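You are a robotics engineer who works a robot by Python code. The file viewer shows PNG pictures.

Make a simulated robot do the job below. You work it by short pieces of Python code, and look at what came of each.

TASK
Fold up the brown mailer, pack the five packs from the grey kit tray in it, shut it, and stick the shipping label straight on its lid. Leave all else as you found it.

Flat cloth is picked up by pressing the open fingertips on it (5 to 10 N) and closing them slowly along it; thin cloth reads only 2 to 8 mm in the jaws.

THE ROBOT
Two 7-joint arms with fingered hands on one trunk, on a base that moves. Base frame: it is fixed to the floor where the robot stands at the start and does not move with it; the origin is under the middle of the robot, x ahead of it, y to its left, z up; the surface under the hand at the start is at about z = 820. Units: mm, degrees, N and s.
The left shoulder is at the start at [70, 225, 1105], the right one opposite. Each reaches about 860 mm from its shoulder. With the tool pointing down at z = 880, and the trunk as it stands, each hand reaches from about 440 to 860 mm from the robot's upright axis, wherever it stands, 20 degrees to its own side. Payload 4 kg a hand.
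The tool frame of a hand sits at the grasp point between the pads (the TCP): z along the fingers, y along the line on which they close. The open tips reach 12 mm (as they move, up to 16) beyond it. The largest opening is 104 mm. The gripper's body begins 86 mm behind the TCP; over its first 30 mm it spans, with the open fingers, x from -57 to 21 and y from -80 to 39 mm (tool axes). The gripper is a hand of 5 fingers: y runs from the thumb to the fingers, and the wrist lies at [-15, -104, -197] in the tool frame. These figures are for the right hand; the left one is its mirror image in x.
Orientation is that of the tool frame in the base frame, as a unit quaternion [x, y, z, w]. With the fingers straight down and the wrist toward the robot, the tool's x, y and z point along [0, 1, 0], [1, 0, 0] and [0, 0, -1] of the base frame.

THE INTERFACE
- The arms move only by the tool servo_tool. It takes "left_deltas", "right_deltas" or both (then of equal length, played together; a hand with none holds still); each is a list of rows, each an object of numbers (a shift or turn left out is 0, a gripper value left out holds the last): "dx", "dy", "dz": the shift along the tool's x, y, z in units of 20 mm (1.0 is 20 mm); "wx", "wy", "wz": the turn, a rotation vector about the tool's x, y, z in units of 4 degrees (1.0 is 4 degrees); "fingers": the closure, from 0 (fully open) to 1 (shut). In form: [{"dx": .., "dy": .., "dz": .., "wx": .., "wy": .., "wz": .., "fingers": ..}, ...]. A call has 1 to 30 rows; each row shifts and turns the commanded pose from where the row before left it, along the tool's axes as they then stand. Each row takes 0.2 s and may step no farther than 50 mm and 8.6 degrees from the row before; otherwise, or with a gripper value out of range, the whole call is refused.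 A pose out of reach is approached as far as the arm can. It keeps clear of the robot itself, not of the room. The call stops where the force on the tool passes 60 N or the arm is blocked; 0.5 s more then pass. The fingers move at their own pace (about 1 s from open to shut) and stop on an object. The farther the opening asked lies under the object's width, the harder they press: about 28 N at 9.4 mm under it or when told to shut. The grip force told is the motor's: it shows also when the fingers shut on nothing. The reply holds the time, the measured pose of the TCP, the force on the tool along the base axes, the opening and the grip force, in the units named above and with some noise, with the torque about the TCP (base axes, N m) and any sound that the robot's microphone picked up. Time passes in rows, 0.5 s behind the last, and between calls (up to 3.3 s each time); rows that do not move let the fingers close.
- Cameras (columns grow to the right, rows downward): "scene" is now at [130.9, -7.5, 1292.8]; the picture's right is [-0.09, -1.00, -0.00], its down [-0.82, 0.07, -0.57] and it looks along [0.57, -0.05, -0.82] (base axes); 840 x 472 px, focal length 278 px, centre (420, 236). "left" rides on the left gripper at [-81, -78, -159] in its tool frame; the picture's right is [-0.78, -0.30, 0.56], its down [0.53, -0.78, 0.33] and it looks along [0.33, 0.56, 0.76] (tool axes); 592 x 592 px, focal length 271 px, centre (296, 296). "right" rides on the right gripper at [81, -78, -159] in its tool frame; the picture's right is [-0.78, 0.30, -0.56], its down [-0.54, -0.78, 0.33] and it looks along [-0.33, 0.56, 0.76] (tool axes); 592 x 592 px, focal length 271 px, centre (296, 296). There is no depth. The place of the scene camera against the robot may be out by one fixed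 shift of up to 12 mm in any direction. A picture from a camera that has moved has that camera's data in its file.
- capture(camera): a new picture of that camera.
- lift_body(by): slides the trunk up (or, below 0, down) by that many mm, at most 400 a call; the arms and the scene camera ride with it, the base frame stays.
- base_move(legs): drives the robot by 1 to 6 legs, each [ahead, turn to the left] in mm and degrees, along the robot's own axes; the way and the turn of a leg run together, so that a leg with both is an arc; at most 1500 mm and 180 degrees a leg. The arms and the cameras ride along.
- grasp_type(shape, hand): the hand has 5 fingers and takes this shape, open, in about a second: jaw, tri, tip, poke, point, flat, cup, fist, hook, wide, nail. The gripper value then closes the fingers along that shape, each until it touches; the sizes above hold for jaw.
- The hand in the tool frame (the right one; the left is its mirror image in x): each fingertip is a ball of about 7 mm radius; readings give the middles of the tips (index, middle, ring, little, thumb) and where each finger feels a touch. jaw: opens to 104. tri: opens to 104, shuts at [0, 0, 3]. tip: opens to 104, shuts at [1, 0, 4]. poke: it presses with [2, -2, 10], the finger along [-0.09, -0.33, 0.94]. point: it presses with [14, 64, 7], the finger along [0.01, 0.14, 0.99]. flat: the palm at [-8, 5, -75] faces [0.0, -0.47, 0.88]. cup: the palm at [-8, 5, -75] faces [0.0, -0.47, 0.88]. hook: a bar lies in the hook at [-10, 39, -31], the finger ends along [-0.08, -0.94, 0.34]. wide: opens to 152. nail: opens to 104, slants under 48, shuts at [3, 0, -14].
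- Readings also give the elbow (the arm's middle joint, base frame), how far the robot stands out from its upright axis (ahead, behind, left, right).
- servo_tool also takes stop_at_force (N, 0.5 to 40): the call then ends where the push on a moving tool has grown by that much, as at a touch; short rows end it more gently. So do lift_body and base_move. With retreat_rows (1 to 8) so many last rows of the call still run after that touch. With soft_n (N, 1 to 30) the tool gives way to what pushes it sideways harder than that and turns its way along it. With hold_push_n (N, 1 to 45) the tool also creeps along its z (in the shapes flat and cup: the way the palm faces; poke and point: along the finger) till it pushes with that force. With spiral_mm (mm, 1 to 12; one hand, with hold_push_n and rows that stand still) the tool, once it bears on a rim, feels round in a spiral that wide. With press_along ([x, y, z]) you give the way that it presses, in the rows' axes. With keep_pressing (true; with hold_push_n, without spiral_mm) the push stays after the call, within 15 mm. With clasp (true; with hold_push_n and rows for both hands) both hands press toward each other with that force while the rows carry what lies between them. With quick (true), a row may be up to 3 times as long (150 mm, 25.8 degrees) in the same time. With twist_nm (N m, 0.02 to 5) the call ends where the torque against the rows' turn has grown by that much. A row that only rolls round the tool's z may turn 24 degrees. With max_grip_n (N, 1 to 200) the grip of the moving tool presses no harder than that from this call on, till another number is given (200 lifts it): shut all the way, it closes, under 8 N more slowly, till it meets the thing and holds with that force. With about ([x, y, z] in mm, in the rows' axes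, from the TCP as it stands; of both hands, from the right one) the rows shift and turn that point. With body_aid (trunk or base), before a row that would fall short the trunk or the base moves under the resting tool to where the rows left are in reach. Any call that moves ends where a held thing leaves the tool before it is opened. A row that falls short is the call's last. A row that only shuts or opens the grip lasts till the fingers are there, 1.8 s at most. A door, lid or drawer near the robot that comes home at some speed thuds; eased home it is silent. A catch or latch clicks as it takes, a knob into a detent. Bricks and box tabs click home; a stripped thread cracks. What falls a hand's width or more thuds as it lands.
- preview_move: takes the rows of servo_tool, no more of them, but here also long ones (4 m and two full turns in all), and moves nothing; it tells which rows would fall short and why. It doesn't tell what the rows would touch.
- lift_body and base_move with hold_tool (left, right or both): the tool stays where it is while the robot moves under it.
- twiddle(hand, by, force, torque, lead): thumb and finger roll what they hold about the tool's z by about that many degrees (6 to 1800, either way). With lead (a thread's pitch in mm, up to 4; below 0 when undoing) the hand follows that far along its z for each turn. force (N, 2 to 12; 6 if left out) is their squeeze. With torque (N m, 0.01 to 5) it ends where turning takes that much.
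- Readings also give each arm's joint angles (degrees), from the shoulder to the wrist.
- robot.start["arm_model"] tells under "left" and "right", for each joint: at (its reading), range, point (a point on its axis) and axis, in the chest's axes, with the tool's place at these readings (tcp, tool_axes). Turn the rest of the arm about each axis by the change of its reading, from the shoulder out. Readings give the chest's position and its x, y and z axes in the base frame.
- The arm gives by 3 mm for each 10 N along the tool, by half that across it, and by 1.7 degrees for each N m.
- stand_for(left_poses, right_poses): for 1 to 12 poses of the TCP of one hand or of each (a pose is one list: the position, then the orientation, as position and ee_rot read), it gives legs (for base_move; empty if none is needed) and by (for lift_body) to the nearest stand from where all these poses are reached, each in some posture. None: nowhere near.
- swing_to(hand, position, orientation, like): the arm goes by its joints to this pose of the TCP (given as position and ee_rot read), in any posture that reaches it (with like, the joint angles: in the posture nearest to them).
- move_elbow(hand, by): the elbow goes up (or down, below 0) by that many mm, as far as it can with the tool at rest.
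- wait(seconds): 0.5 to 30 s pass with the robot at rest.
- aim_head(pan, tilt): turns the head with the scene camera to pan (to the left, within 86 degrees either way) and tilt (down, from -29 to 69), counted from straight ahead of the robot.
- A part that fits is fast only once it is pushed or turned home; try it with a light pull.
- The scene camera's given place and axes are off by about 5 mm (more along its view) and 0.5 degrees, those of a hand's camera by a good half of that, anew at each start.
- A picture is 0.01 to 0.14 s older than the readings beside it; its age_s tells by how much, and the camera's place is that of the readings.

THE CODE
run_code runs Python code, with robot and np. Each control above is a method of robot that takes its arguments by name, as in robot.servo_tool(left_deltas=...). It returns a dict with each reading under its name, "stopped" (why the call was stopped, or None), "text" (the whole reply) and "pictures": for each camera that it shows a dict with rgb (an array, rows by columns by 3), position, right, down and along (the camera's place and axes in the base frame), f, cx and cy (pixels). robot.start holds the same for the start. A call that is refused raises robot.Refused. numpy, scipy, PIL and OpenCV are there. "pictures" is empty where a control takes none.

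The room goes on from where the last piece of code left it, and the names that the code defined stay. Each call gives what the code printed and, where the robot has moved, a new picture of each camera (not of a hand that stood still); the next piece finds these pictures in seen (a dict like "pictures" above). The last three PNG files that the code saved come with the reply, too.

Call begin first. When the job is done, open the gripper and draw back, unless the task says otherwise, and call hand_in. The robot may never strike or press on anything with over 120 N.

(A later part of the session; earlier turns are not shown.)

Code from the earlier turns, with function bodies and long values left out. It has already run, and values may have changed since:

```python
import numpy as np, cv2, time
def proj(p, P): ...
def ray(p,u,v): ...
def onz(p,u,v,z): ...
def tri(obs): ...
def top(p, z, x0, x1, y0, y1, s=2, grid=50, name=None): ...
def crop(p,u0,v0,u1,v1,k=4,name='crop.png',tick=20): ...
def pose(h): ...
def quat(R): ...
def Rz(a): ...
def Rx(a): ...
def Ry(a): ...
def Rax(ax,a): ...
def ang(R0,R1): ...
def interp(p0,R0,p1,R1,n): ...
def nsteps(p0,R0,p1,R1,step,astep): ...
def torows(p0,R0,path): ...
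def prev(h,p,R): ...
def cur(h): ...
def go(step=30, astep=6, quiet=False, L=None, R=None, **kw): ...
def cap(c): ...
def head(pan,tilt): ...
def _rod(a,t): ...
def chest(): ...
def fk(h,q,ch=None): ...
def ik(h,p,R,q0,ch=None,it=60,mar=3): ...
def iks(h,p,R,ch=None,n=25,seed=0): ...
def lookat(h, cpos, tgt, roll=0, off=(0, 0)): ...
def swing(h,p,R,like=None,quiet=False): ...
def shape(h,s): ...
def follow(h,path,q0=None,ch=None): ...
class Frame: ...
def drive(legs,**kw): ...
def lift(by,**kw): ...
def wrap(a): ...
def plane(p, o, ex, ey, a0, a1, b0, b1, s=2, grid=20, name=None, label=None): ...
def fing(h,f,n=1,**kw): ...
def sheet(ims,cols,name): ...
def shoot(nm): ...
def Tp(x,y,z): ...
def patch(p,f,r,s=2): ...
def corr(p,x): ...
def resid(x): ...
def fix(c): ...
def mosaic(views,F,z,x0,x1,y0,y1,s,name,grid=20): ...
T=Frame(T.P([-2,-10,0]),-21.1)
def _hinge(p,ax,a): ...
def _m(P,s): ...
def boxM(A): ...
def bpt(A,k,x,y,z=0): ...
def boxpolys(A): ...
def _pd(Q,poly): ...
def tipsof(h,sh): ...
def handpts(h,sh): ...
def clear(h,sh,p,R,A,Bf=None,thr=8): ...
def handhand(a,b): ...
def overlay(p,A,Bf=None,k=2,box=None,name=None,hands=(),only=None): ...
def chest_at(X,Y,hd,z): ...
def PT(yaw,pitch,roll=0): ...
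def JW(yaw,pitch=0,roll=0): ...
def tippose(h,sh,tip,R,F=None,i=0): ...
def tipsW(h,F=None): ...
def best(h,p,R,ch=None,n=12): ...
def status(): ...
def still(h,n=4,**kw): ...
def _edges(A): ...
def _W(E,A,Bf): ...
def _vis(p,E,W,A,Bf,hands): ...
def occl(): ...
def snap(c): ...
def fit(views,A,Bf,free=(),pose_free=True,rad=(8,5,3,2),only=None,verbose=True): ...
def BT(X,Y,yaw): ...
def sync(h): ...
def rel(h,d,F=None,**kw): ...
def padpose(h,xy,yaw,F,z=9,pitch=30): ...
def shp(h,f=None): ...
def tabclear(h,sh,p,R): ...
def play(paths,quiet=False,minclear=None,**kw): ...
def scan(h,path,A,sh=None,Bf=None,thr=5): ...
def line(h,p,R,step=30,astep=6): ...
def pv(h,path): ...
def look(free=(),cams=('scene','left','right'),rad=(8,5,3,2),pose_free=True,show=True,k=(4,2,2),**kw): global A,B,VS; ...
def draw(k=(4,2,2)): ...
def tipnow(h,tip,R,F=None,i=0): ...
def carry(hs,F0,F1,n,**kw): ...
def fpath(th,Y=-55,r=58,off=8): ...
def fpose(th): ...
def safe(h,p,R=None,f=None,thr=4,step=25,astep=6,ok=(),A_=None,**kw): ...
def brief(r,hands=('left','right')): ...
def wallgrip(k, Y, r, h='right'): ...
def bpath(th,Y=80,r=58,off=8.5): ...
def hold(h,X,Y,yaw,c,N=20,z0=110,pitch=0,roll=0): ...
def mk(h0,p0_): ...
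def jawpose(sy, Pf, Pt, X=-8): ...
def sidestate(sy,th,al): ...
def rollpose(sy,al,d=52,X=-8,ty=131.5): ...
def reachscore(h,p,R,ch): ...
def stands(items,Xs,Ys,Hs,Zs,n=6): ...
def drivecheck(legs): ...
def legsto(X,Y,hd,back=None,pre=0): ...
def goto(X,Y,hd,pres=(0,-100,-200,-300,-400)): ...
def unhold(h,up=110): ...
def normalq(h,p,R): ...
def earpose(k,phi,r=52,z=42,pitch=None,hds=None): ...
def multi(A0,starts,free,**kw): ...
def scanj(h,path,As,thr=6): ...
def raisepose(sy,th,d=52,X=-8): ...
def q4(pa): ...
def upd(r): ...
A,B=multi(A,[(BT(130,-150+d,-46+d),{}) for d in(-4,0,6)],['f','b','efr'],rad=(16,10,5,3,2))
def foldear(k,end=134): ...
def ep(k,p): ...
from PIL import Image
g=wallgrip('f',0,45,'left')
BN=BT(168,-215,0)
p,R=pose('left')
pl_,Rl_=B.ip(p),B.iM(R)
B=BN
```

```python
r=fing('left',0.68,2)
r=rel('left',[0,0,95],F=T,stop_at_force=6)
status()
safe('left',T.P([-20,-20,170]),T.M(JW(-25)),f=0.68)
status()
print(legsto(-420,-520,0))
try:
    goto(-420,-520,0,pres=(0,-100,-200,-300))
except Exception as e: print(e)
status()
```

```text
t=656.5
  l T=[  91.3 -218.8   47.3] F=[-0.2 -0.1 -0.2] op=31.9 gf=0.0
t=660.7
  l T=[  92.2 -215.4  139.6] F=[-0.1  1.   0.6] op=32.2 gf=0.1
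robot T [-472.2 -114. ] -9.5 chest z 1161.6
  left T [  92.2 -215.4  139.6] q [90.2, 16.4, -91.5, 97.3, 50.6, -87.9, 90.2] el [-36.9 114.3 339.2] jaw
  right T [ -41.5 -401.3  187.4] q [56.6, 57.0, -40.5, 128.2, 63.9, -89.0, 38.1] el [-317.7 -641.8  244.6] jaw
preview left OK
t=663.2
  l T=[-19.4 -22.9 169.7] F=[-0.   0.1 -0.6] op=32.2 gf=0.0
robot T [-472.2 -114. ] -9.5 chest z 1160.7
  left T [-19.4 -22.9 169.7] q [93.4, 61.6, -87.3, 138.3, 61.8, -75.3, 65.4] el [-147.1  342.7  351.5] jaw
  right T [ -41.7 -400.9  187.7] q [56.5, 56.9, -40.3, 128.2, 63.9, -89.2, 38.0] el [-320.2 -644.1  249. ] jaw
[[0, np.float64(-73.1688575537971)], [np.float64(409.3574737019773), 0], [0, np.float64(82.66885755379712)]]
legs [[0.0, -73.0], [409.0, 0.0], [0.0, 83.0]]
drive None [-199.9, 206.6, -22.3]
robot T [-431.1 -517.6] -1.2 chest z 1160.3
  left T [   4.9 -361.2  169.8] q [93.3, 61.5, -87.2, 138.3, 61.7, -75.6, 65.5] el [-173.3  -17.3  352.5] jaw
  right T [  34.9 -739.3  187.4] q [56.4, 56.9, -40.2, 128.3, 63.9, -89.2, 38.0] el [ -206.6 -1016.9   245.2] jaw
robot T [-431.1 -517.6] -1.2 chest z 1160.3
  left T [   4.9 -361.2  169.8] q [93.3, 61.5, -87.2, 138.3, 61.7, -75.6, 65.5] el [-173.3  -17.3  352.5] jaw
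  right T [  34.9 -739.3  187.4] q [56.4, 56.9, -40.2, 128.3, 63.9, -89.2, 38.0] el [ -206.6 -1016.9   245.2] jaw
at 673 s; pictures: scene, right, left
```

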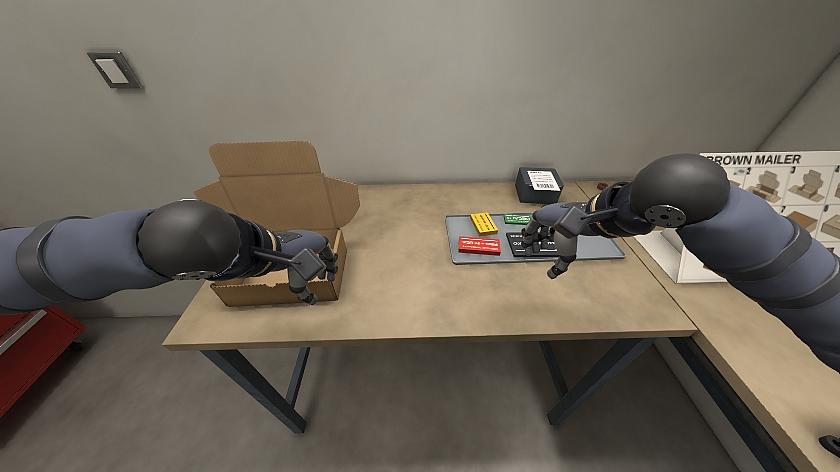

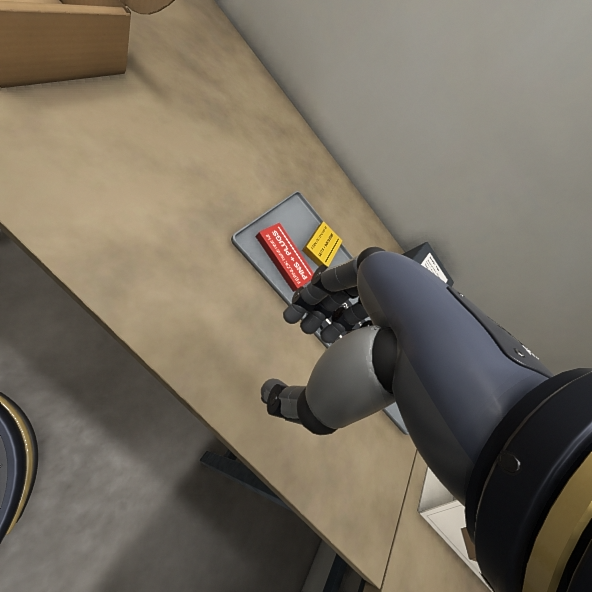

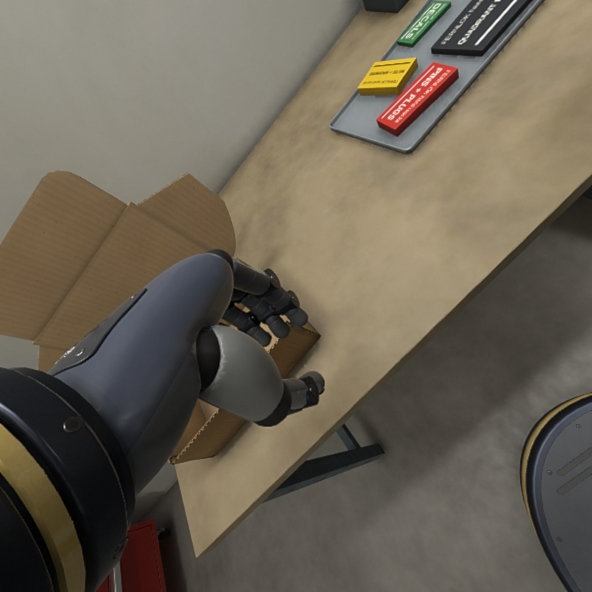

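```python
look(free=['f','b','lid'],show=False,rad=(10,6,4,2))
g=wallgrip('f',0,45,'left'); p0=g[0]+B.R@np.array([4,0,0])
safe('left',p0+np.array([0,0,95]),g[1],f=0.68)
safe('left',p0,g[1],f=0.68,stop_at_force=6)
r=fing('left',1.0,3,max_grip_n=20)
look(free=['f','b','lid'],show=False,rad=(10,6,4,2))
BN=BT(168,-385,0)
r=carry(['left'],B,BN,12,stop_at_force=10)
B=BN
r=fing('left',0.68,2)
look(free=['f','b','lid'],show=False,rad=(14,8,5,3,2))
r=rel('left',[0,0,95],F=T,stop_at_force=6)
safe('left',T.P([-10,-200,170]),T.M(JW(-15)),f=0.68)
look(free=['f','b','lid'],show=True,rad=(8,5,3,2))
```

```text
fit T [ 168.6 -215. ] yaw 2.8 {'f': (87.0, 53), 'b': (89.8, 1), 'lid': (-4.6, 3)} n 268 inl 0.85
preview left OK
t=674.5
  l T=[  93.8 -219.6  141.3] F=[-0.6  0.1  0.2] op=32.2 gf=0.0
preview left OK
t=678.7
  l T=[  90.6 -221.    48.1] F=[-0.3  0.1  0.2] op=32.2 gf=0.1
t=680.9
  l T=[  90.6 -221.4   48.2] F=[ 0.3  0.2 -0. ] op=0.1 gf=19.9
  left_touch: [[-6.6, -2.3, 4.0], [10.4, -2.3, 4.1], [26.8, -3.0, -0.9], [41.5, -3.7, -11.9], [-0.6, -5.0, 2.9]]
fit T [ 168.  -212.3] yaw 4.9 {'f': (87.3, 57), 'b': (86.8, 30), 'lid': (-0.0, 2)} n 393 inl 0.79
t=688.0
  l T=[  90.4 -386.8   47.3] F=[-0.3  0.2  0.5] op=0.1 gf=19.9
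  left_touch: [[-5.0, 0.0, 5.1], [9.6, -3.0, 3.9], [24.8, -6.1, -0.7], -, [0.2, -3.7, 1.4]]
t=689.5
  l T=[  90.4 -386.9   46.9] F=[0.2 0.2 0.2] op=33.1 gf=0.1
fit T [ 164.9 -369.4] yaw 9.4 {'f': (86.9, 72), 'b': (21.4, 2), 'lid': (46.1, 40)} n 393 inl 0.77
t=693.8
  l T=[  88.9 -385.6  139.8] F=[-1.  -1.   0.4] op=33.4 gf=0.0
preview left OK
t=696.0
  l T=[  -7.8 -199.9  169.6] F=[-0.1 -0.7  0.1] op=33.4 gf=0.0
fit T [ 164.9 -367.9] yaw 9.3 {'f': (87.1, 114), 'b': (14.8, 2), 'lid': (58.6, 67)} n 594 inl 0.76
at 696 s; pictures: scene, left, a.png, b.png, c.png
```

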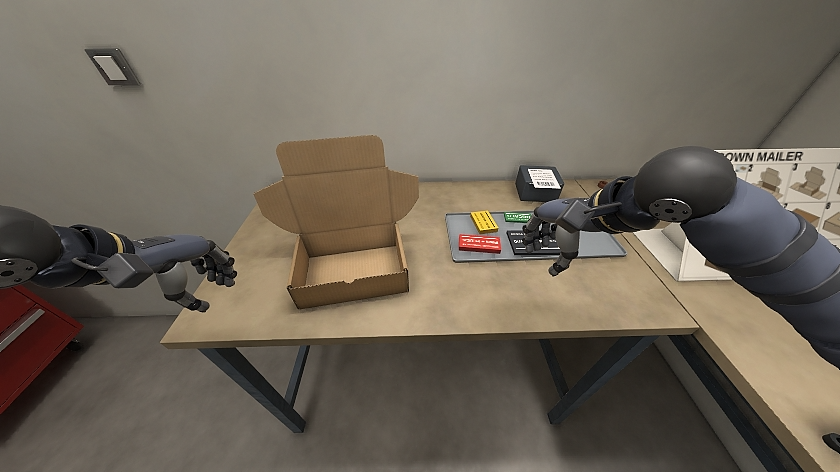

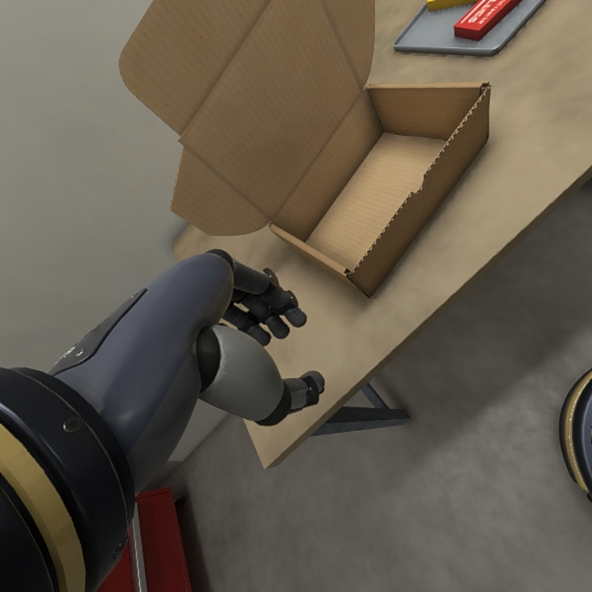

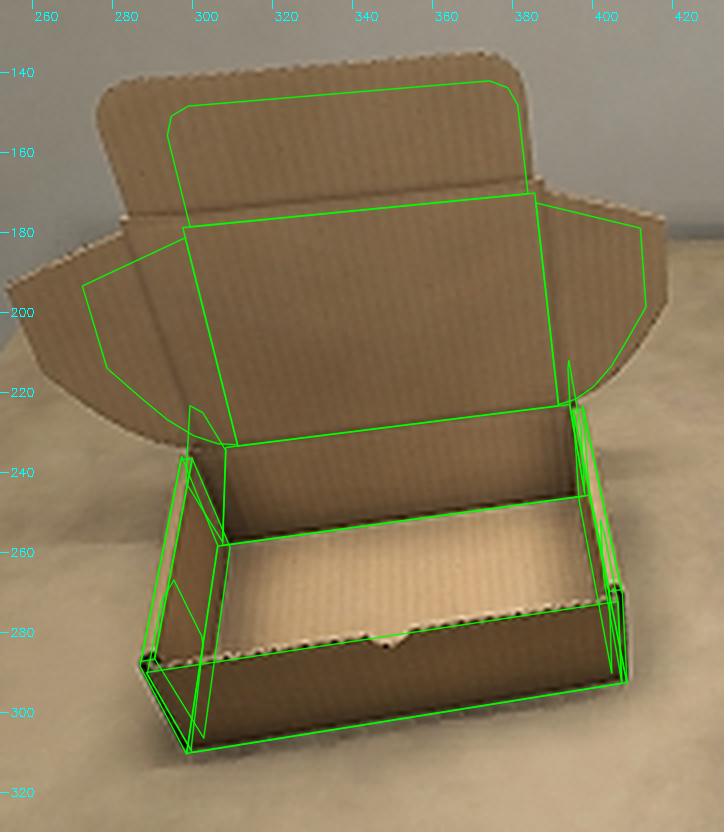

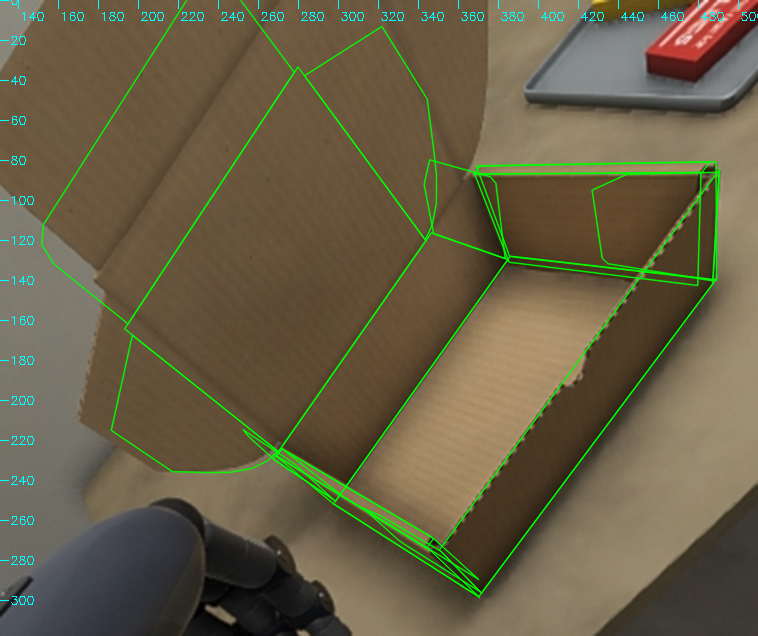

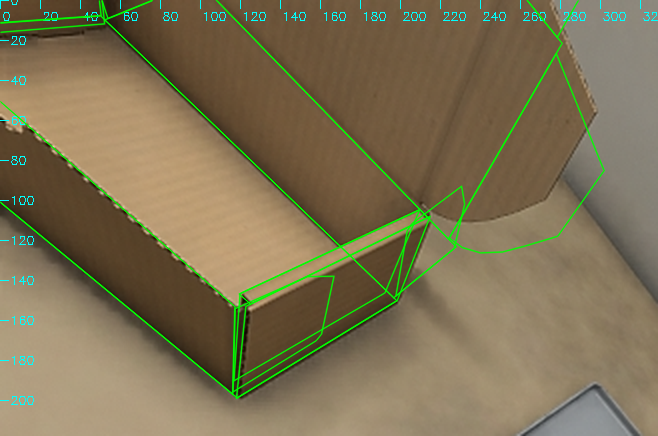

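```python
A['b']=87; A['lid']=-1
look(free=['f'],show=False,rad=(8,5,3,2))
look(free=['f','b'],show=False,rad=(4,3,2))
PV=[]
def camview(h,p,R,f=0.0,**kw):
    safe(h,p,R,f=f,**kw); r=robot.wait(seconds=0.5); upd(r)
    q=snap(h); PV.append(q); return q
for (X_,Y_,Z_,yw,pt) in [(210,-900,150,0,0)]:
    p=T.P([X_,Y_,Z_]); R=T.M(JW(yw,pt))
    print(best('right',p,R))
    q=camview('right',p,R)
Image.fromarray(q['rgb']).resize((1184,1184),Image.LANCZOS).save('a.png')
ps=snap('scene')
top(T.cam(ps),15,150,600,-1150,-580,2,50,'b.png')
```

```text
fit T [ 164.5 -368.1] yaw 9.3 {'f': (87.4, 114)} n 674 inl 0.8
fit T [ 164.7 -368. ] yaw 9.3 {'f': (87.3, 114), 'b': (87.5, 70)} n 671 inl 0.81
(34, [57, 47, -33, 84, 51, -81, 16], 'el', [-169, -983, 219])
preview right OK
t=698.9
  r T=[ 211.1 -898.4  147.4] F=[ 1.1 -1.1 -0.1] op=102.6 gf=0.1
at 699 s; pictures: scene, right, a.png, b.png
```

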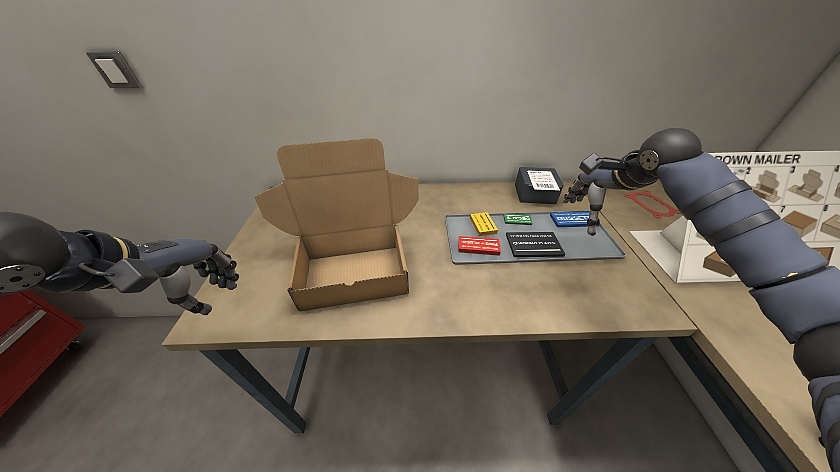

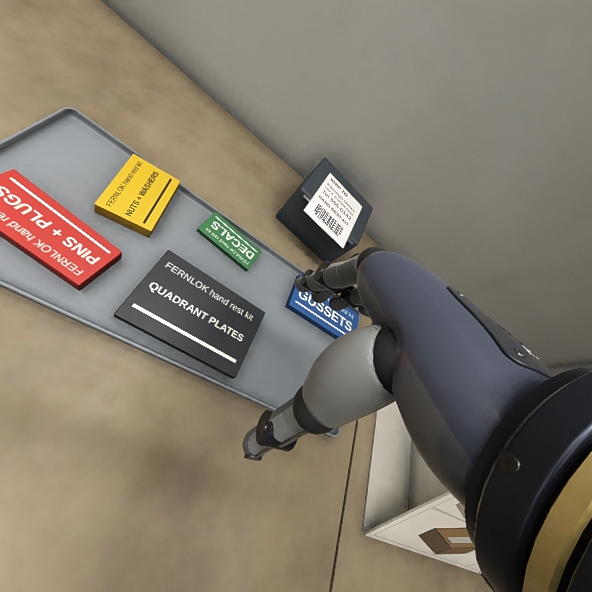

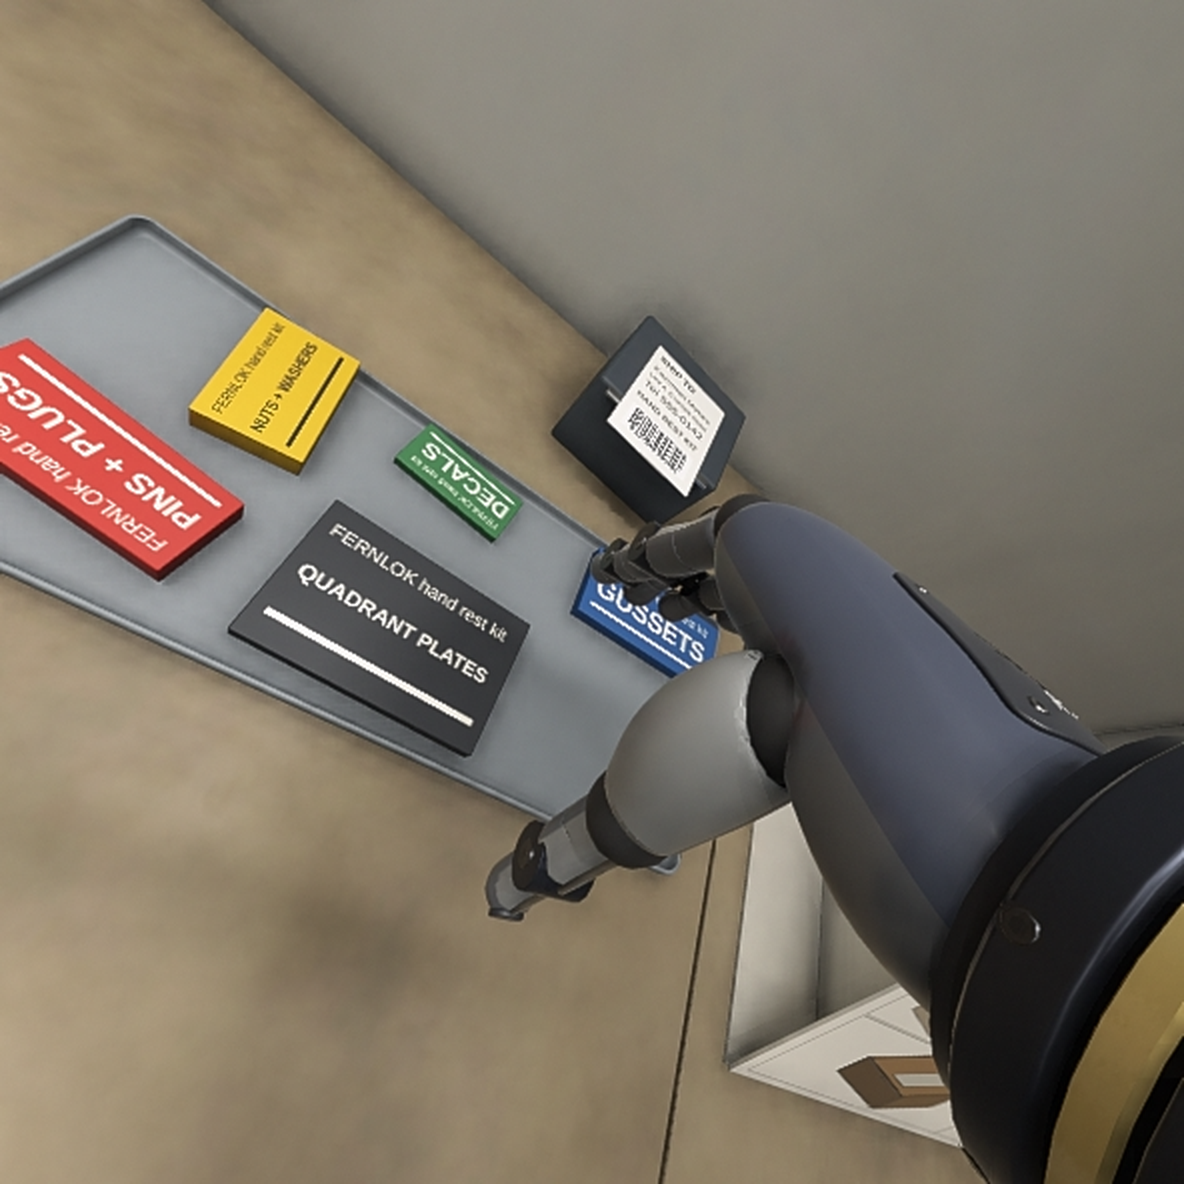

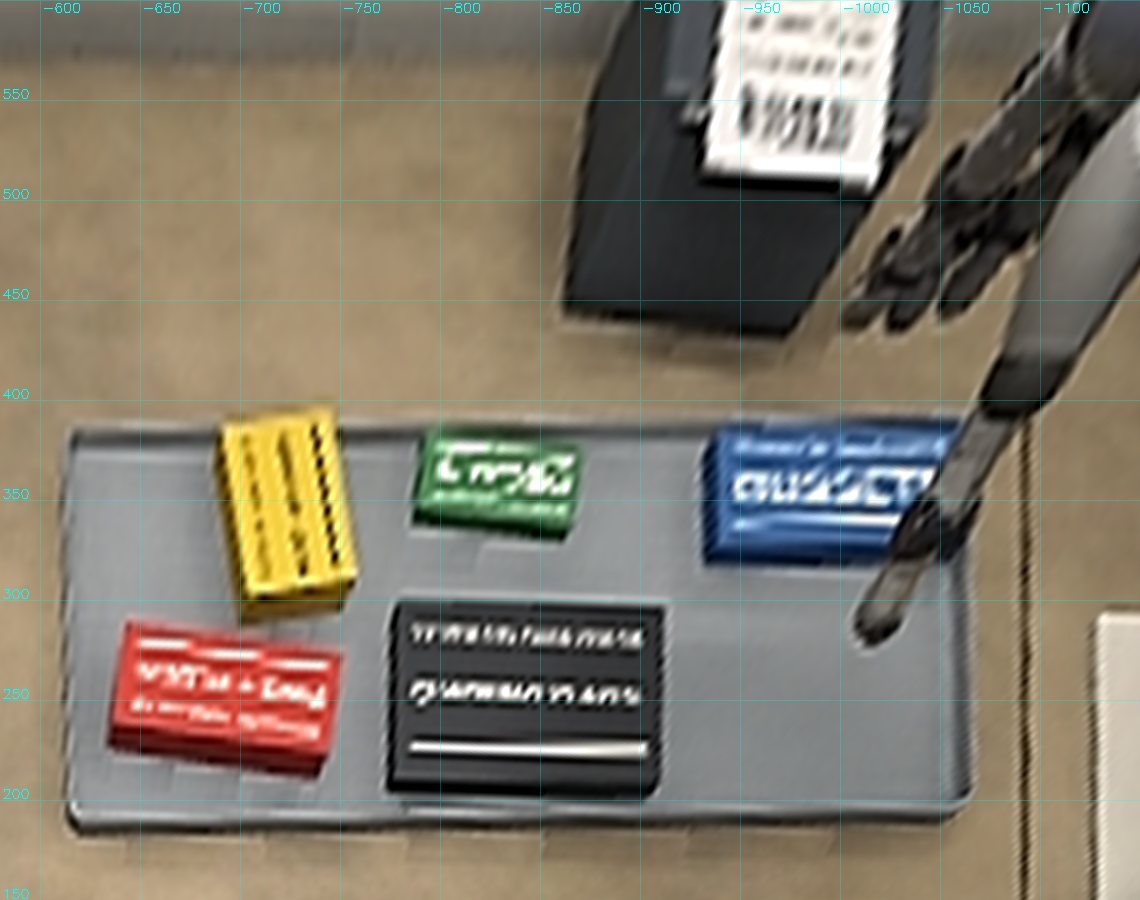

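```python
PV=[PV[0]]
for (X_,Y_,Z_,yw,pt) in [(300,-1010,150,15,0),(330,-830,130,10,0),(200,-790,60,0,25),(200,-960,70,0,30)]:
    p=T.P([X_,Y_,Z_]); R=T.M(JW(yw,pt))
    print(best('right',p,R))
```

```text
None
(42, [72, 24, -39, 44, 50, -68, -5], 'el', [-74, -874, 261])
(39, [33, 47, -40, 105, 14, -52, 49], 'el', [-232, -979, 152])
(51, [29, 66, -38, 93, 30, -24, 43], 'el', [-291, -1042, 222])
at 699 s; pictures: none, as the robot has not moved
```

```python
safe('left',T.P([-30,-90,170]),T.M(JW(5)),f=0.68)
safe('right',T.P([150,-880,170]),T.M(JW(0)),f=0.0)
drive([[110,0]])
status()
for (X_,Y_,Z_,yw,pt) in [(300,-1020,160,15,0),(330,-830,130,10,0),(200,-790,70,0,15),(200,-960,80,0,20)]:
    p=T.P([X_,Y_,Z_]); R=T.M(JW(yw,pt))
    print(best('right',p,R))
```

```text
preview left OK
t=700.8
  l T=[-30.6 -89.7 172. ] F=[-0.1 -0.  -0.4] op=33.4 gf=0.0
preview right OK
t=701.8
  r T=[ 149.8 -877.7  167.1] F=[-0.3  0.8 -0.4] op=102.6 gf=0.2
drive None [-95.2, 162.6, -22.2]
robot T [-317.5 -521. ] -1.1 chest z 1160.5
  left T [ 83.1 -91.3 172.4] q [88.3, 106.5, -82.1, 130.1, 74.7, -62.8, 34.0] el [-309.    29.2  341.9] jaw
  right T [ 265.2 -878.5  167.6] q [55.4, 57.8, -38.3, 100.5, 57.4, -80.8, 27.8] el [  -96.7 -1020.3   248. ] jaw
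(37, [57, 55, -27, 67, 70, -78, -20], 'el', [-84, -1014, 248])
(37, [56, 42, -37, 85, 52, -78, 13], 'el', [-40, -963, 211])
(18, [27, 60, -38, 126, 23, -66, 55], 'el', [-165, -1027, 190])
(30, [14, 13, 34, 114, 33, -82, -25], 'el', [-162, -834, 34])
at 704 s; pictures: scene, right, left
```

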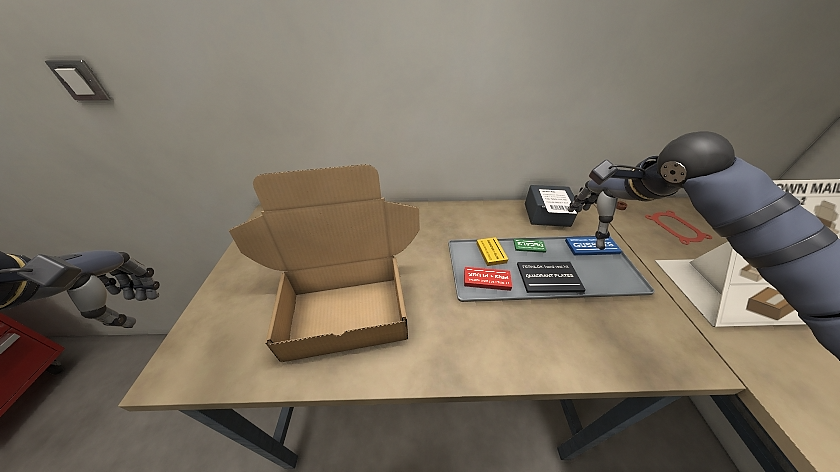

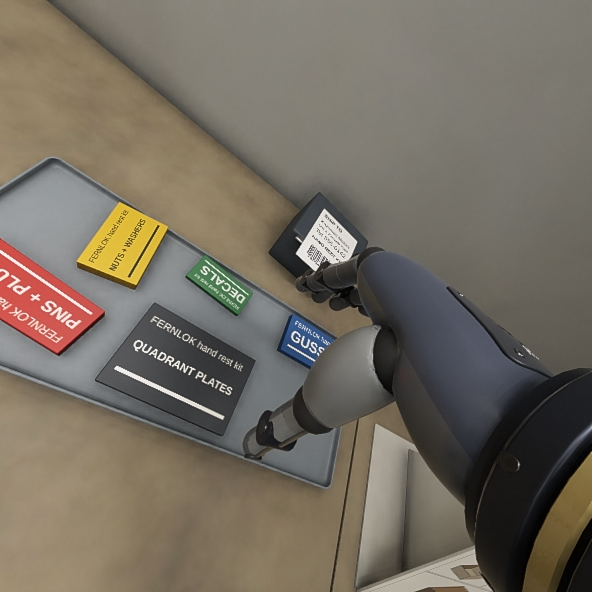

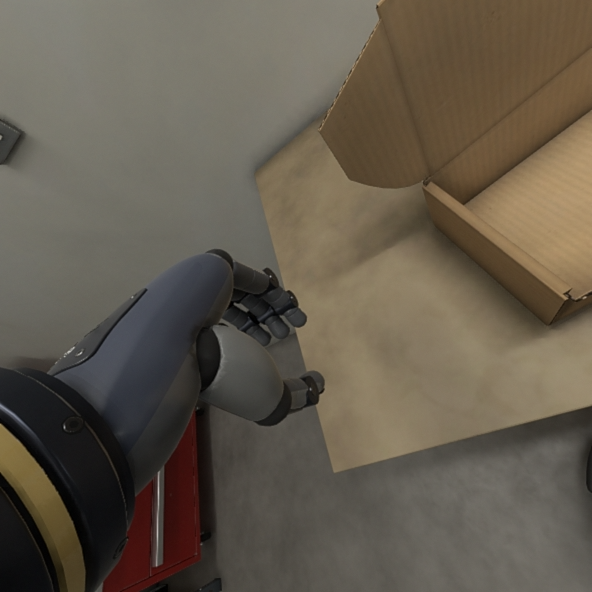

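```python
PV.append(snap('right'))
ps=snap('scene')
for uv in [(716,326),(656,260)]:
    print(T.ip(onz(ps,uv[0],uv[1],821.3)))
crop(ps,600,120,840,340,5,'a.png')
crop(ps,430,170,680,310,5,'b.png')
```

```text
[  120.6 -1151.9     0. ]
[  310.7 -1149.7     0. ]
at 704 s; pictures: a.png, b.png
```

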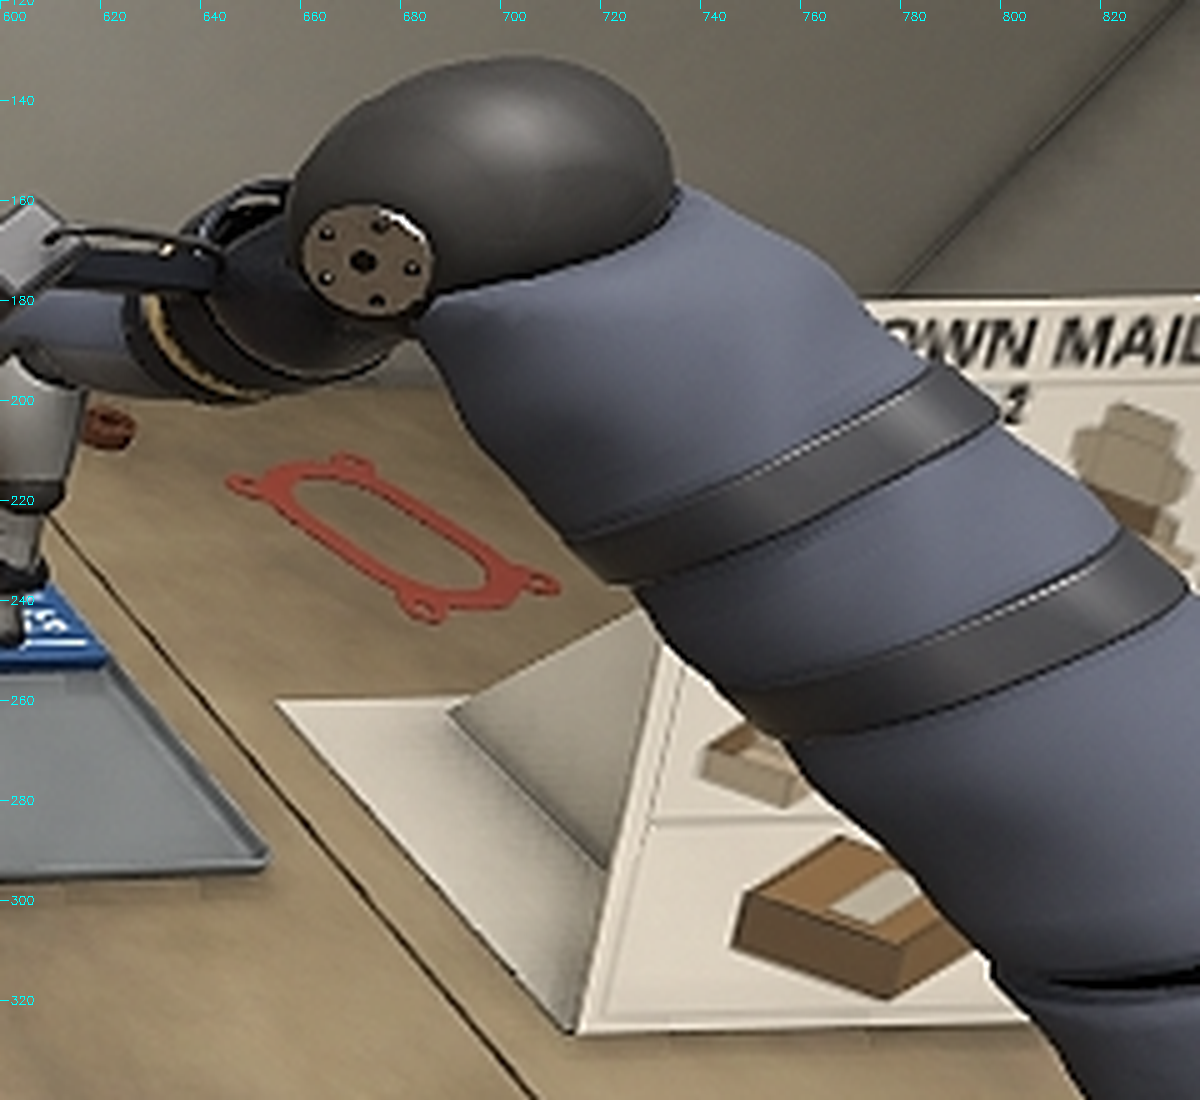

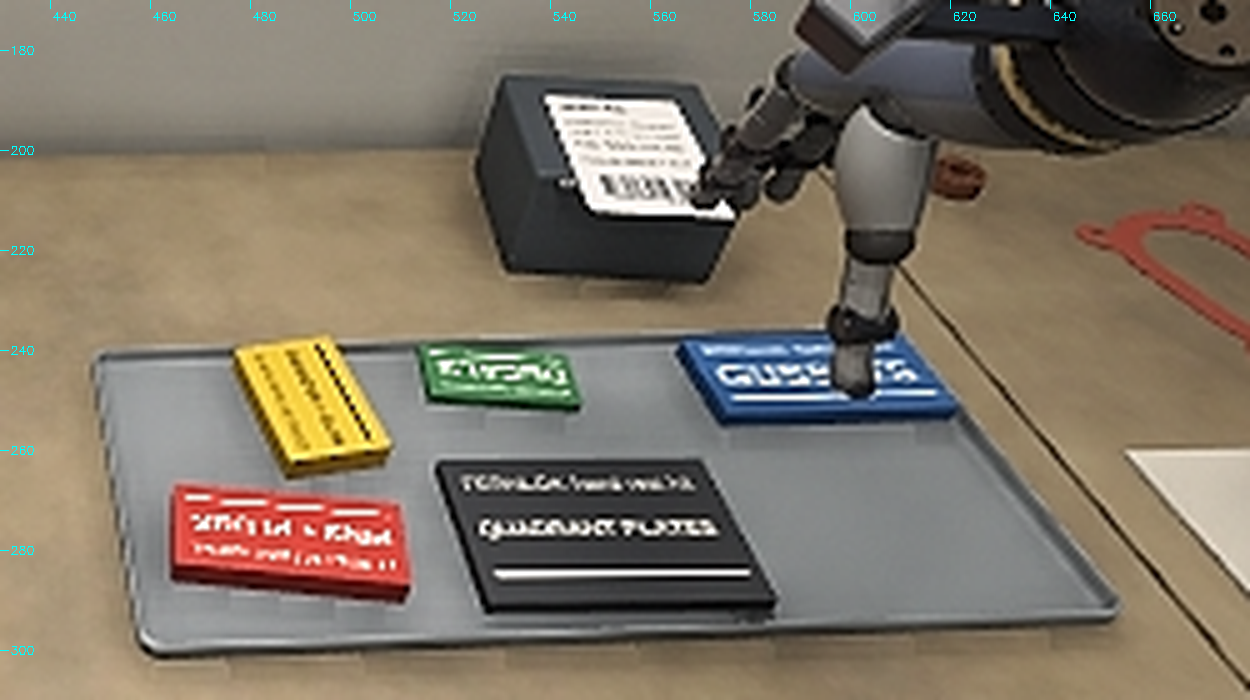

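```python
ims=[]
for (X_,Y_,Z_,yw,pt) in [(330,-1025,140,0,0),(350,-850,130,5,0),(230,-770,90,0,10)]:
    p=T.P([X_,Y_,Z_]); R=T.M(JW(yw,pt))
    q=camview('right',p,R); status(); ims.append(q)
for q,n in zip(ims,'abc'):
    Image.fromarray(q['rgb']).resize((1184,1184),Image.LANCZOS).save(n+'.png')
```

```text
preview right OK
t=705.5
  r T=[  329.2 -1026.7   142.8] F=[-0.5  0.9  0.2] op=102.6 gf=0.0
robot T [-317.6 -521. ] -1.1 chest z 1160.3
  left T [ 83.1 -92.  171.6] q [88.3, 106.6, -82.1, 130.1, 74.7, -62.8, 34.0] el [-309.    29.2  341.9] jaw
  right T [  328.8 -1026.7   142.6] q [60.9, 53.8, -36.2, 64.9, 63.0, -70.9, -3.0] el [  -74.8 -1009.6   251.9] jaw
preview right OK
t=708.1
  r T=[ 349.3 -849.4  131.3] F=[-0.3 -0.6  0.3] op=102.6 gf=0.0
robot T [-317.6 -521. ] -1.1 chest z 1160.6
  left T [ 83.  -91.9 171.6] q [88.3, 106.6, -82.2, 130.1, 74.7, -62.8, 34.0] el [-309.    29.2  341.9] jaw
  right T [ 349.4 -849.6  131.3] q [60.6, 43.3, -42.6, 80.4, 52.7, -74.8, 16.8] el [ -30.  -968.3  230.5] jaw
preview right OK
t=710.2
  r T=[ 229.5 -771.9   90.9] F=[ 0.4  0.4 -0.8] op=102.6 gf=0.1
robot T [-317.6 -521. ] -1.1 chest z 1160.6
  left T [ 83.  -91.9 171.6] q [88.3, 106.6, -82.2, 130.1, 74.7, -62.8, 34.0] el [-309.    29.2  341.9] jaw
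  right T [ 229.9 -771.9   90.7] q [40.1, 53.4, -43.1, 120.0, 31.6, -74.6, 50.2] el [ -113.2 -1007.7   188.2] jaw
at 711 s; pictures: scene, right, a.png, b.png, c.png
```

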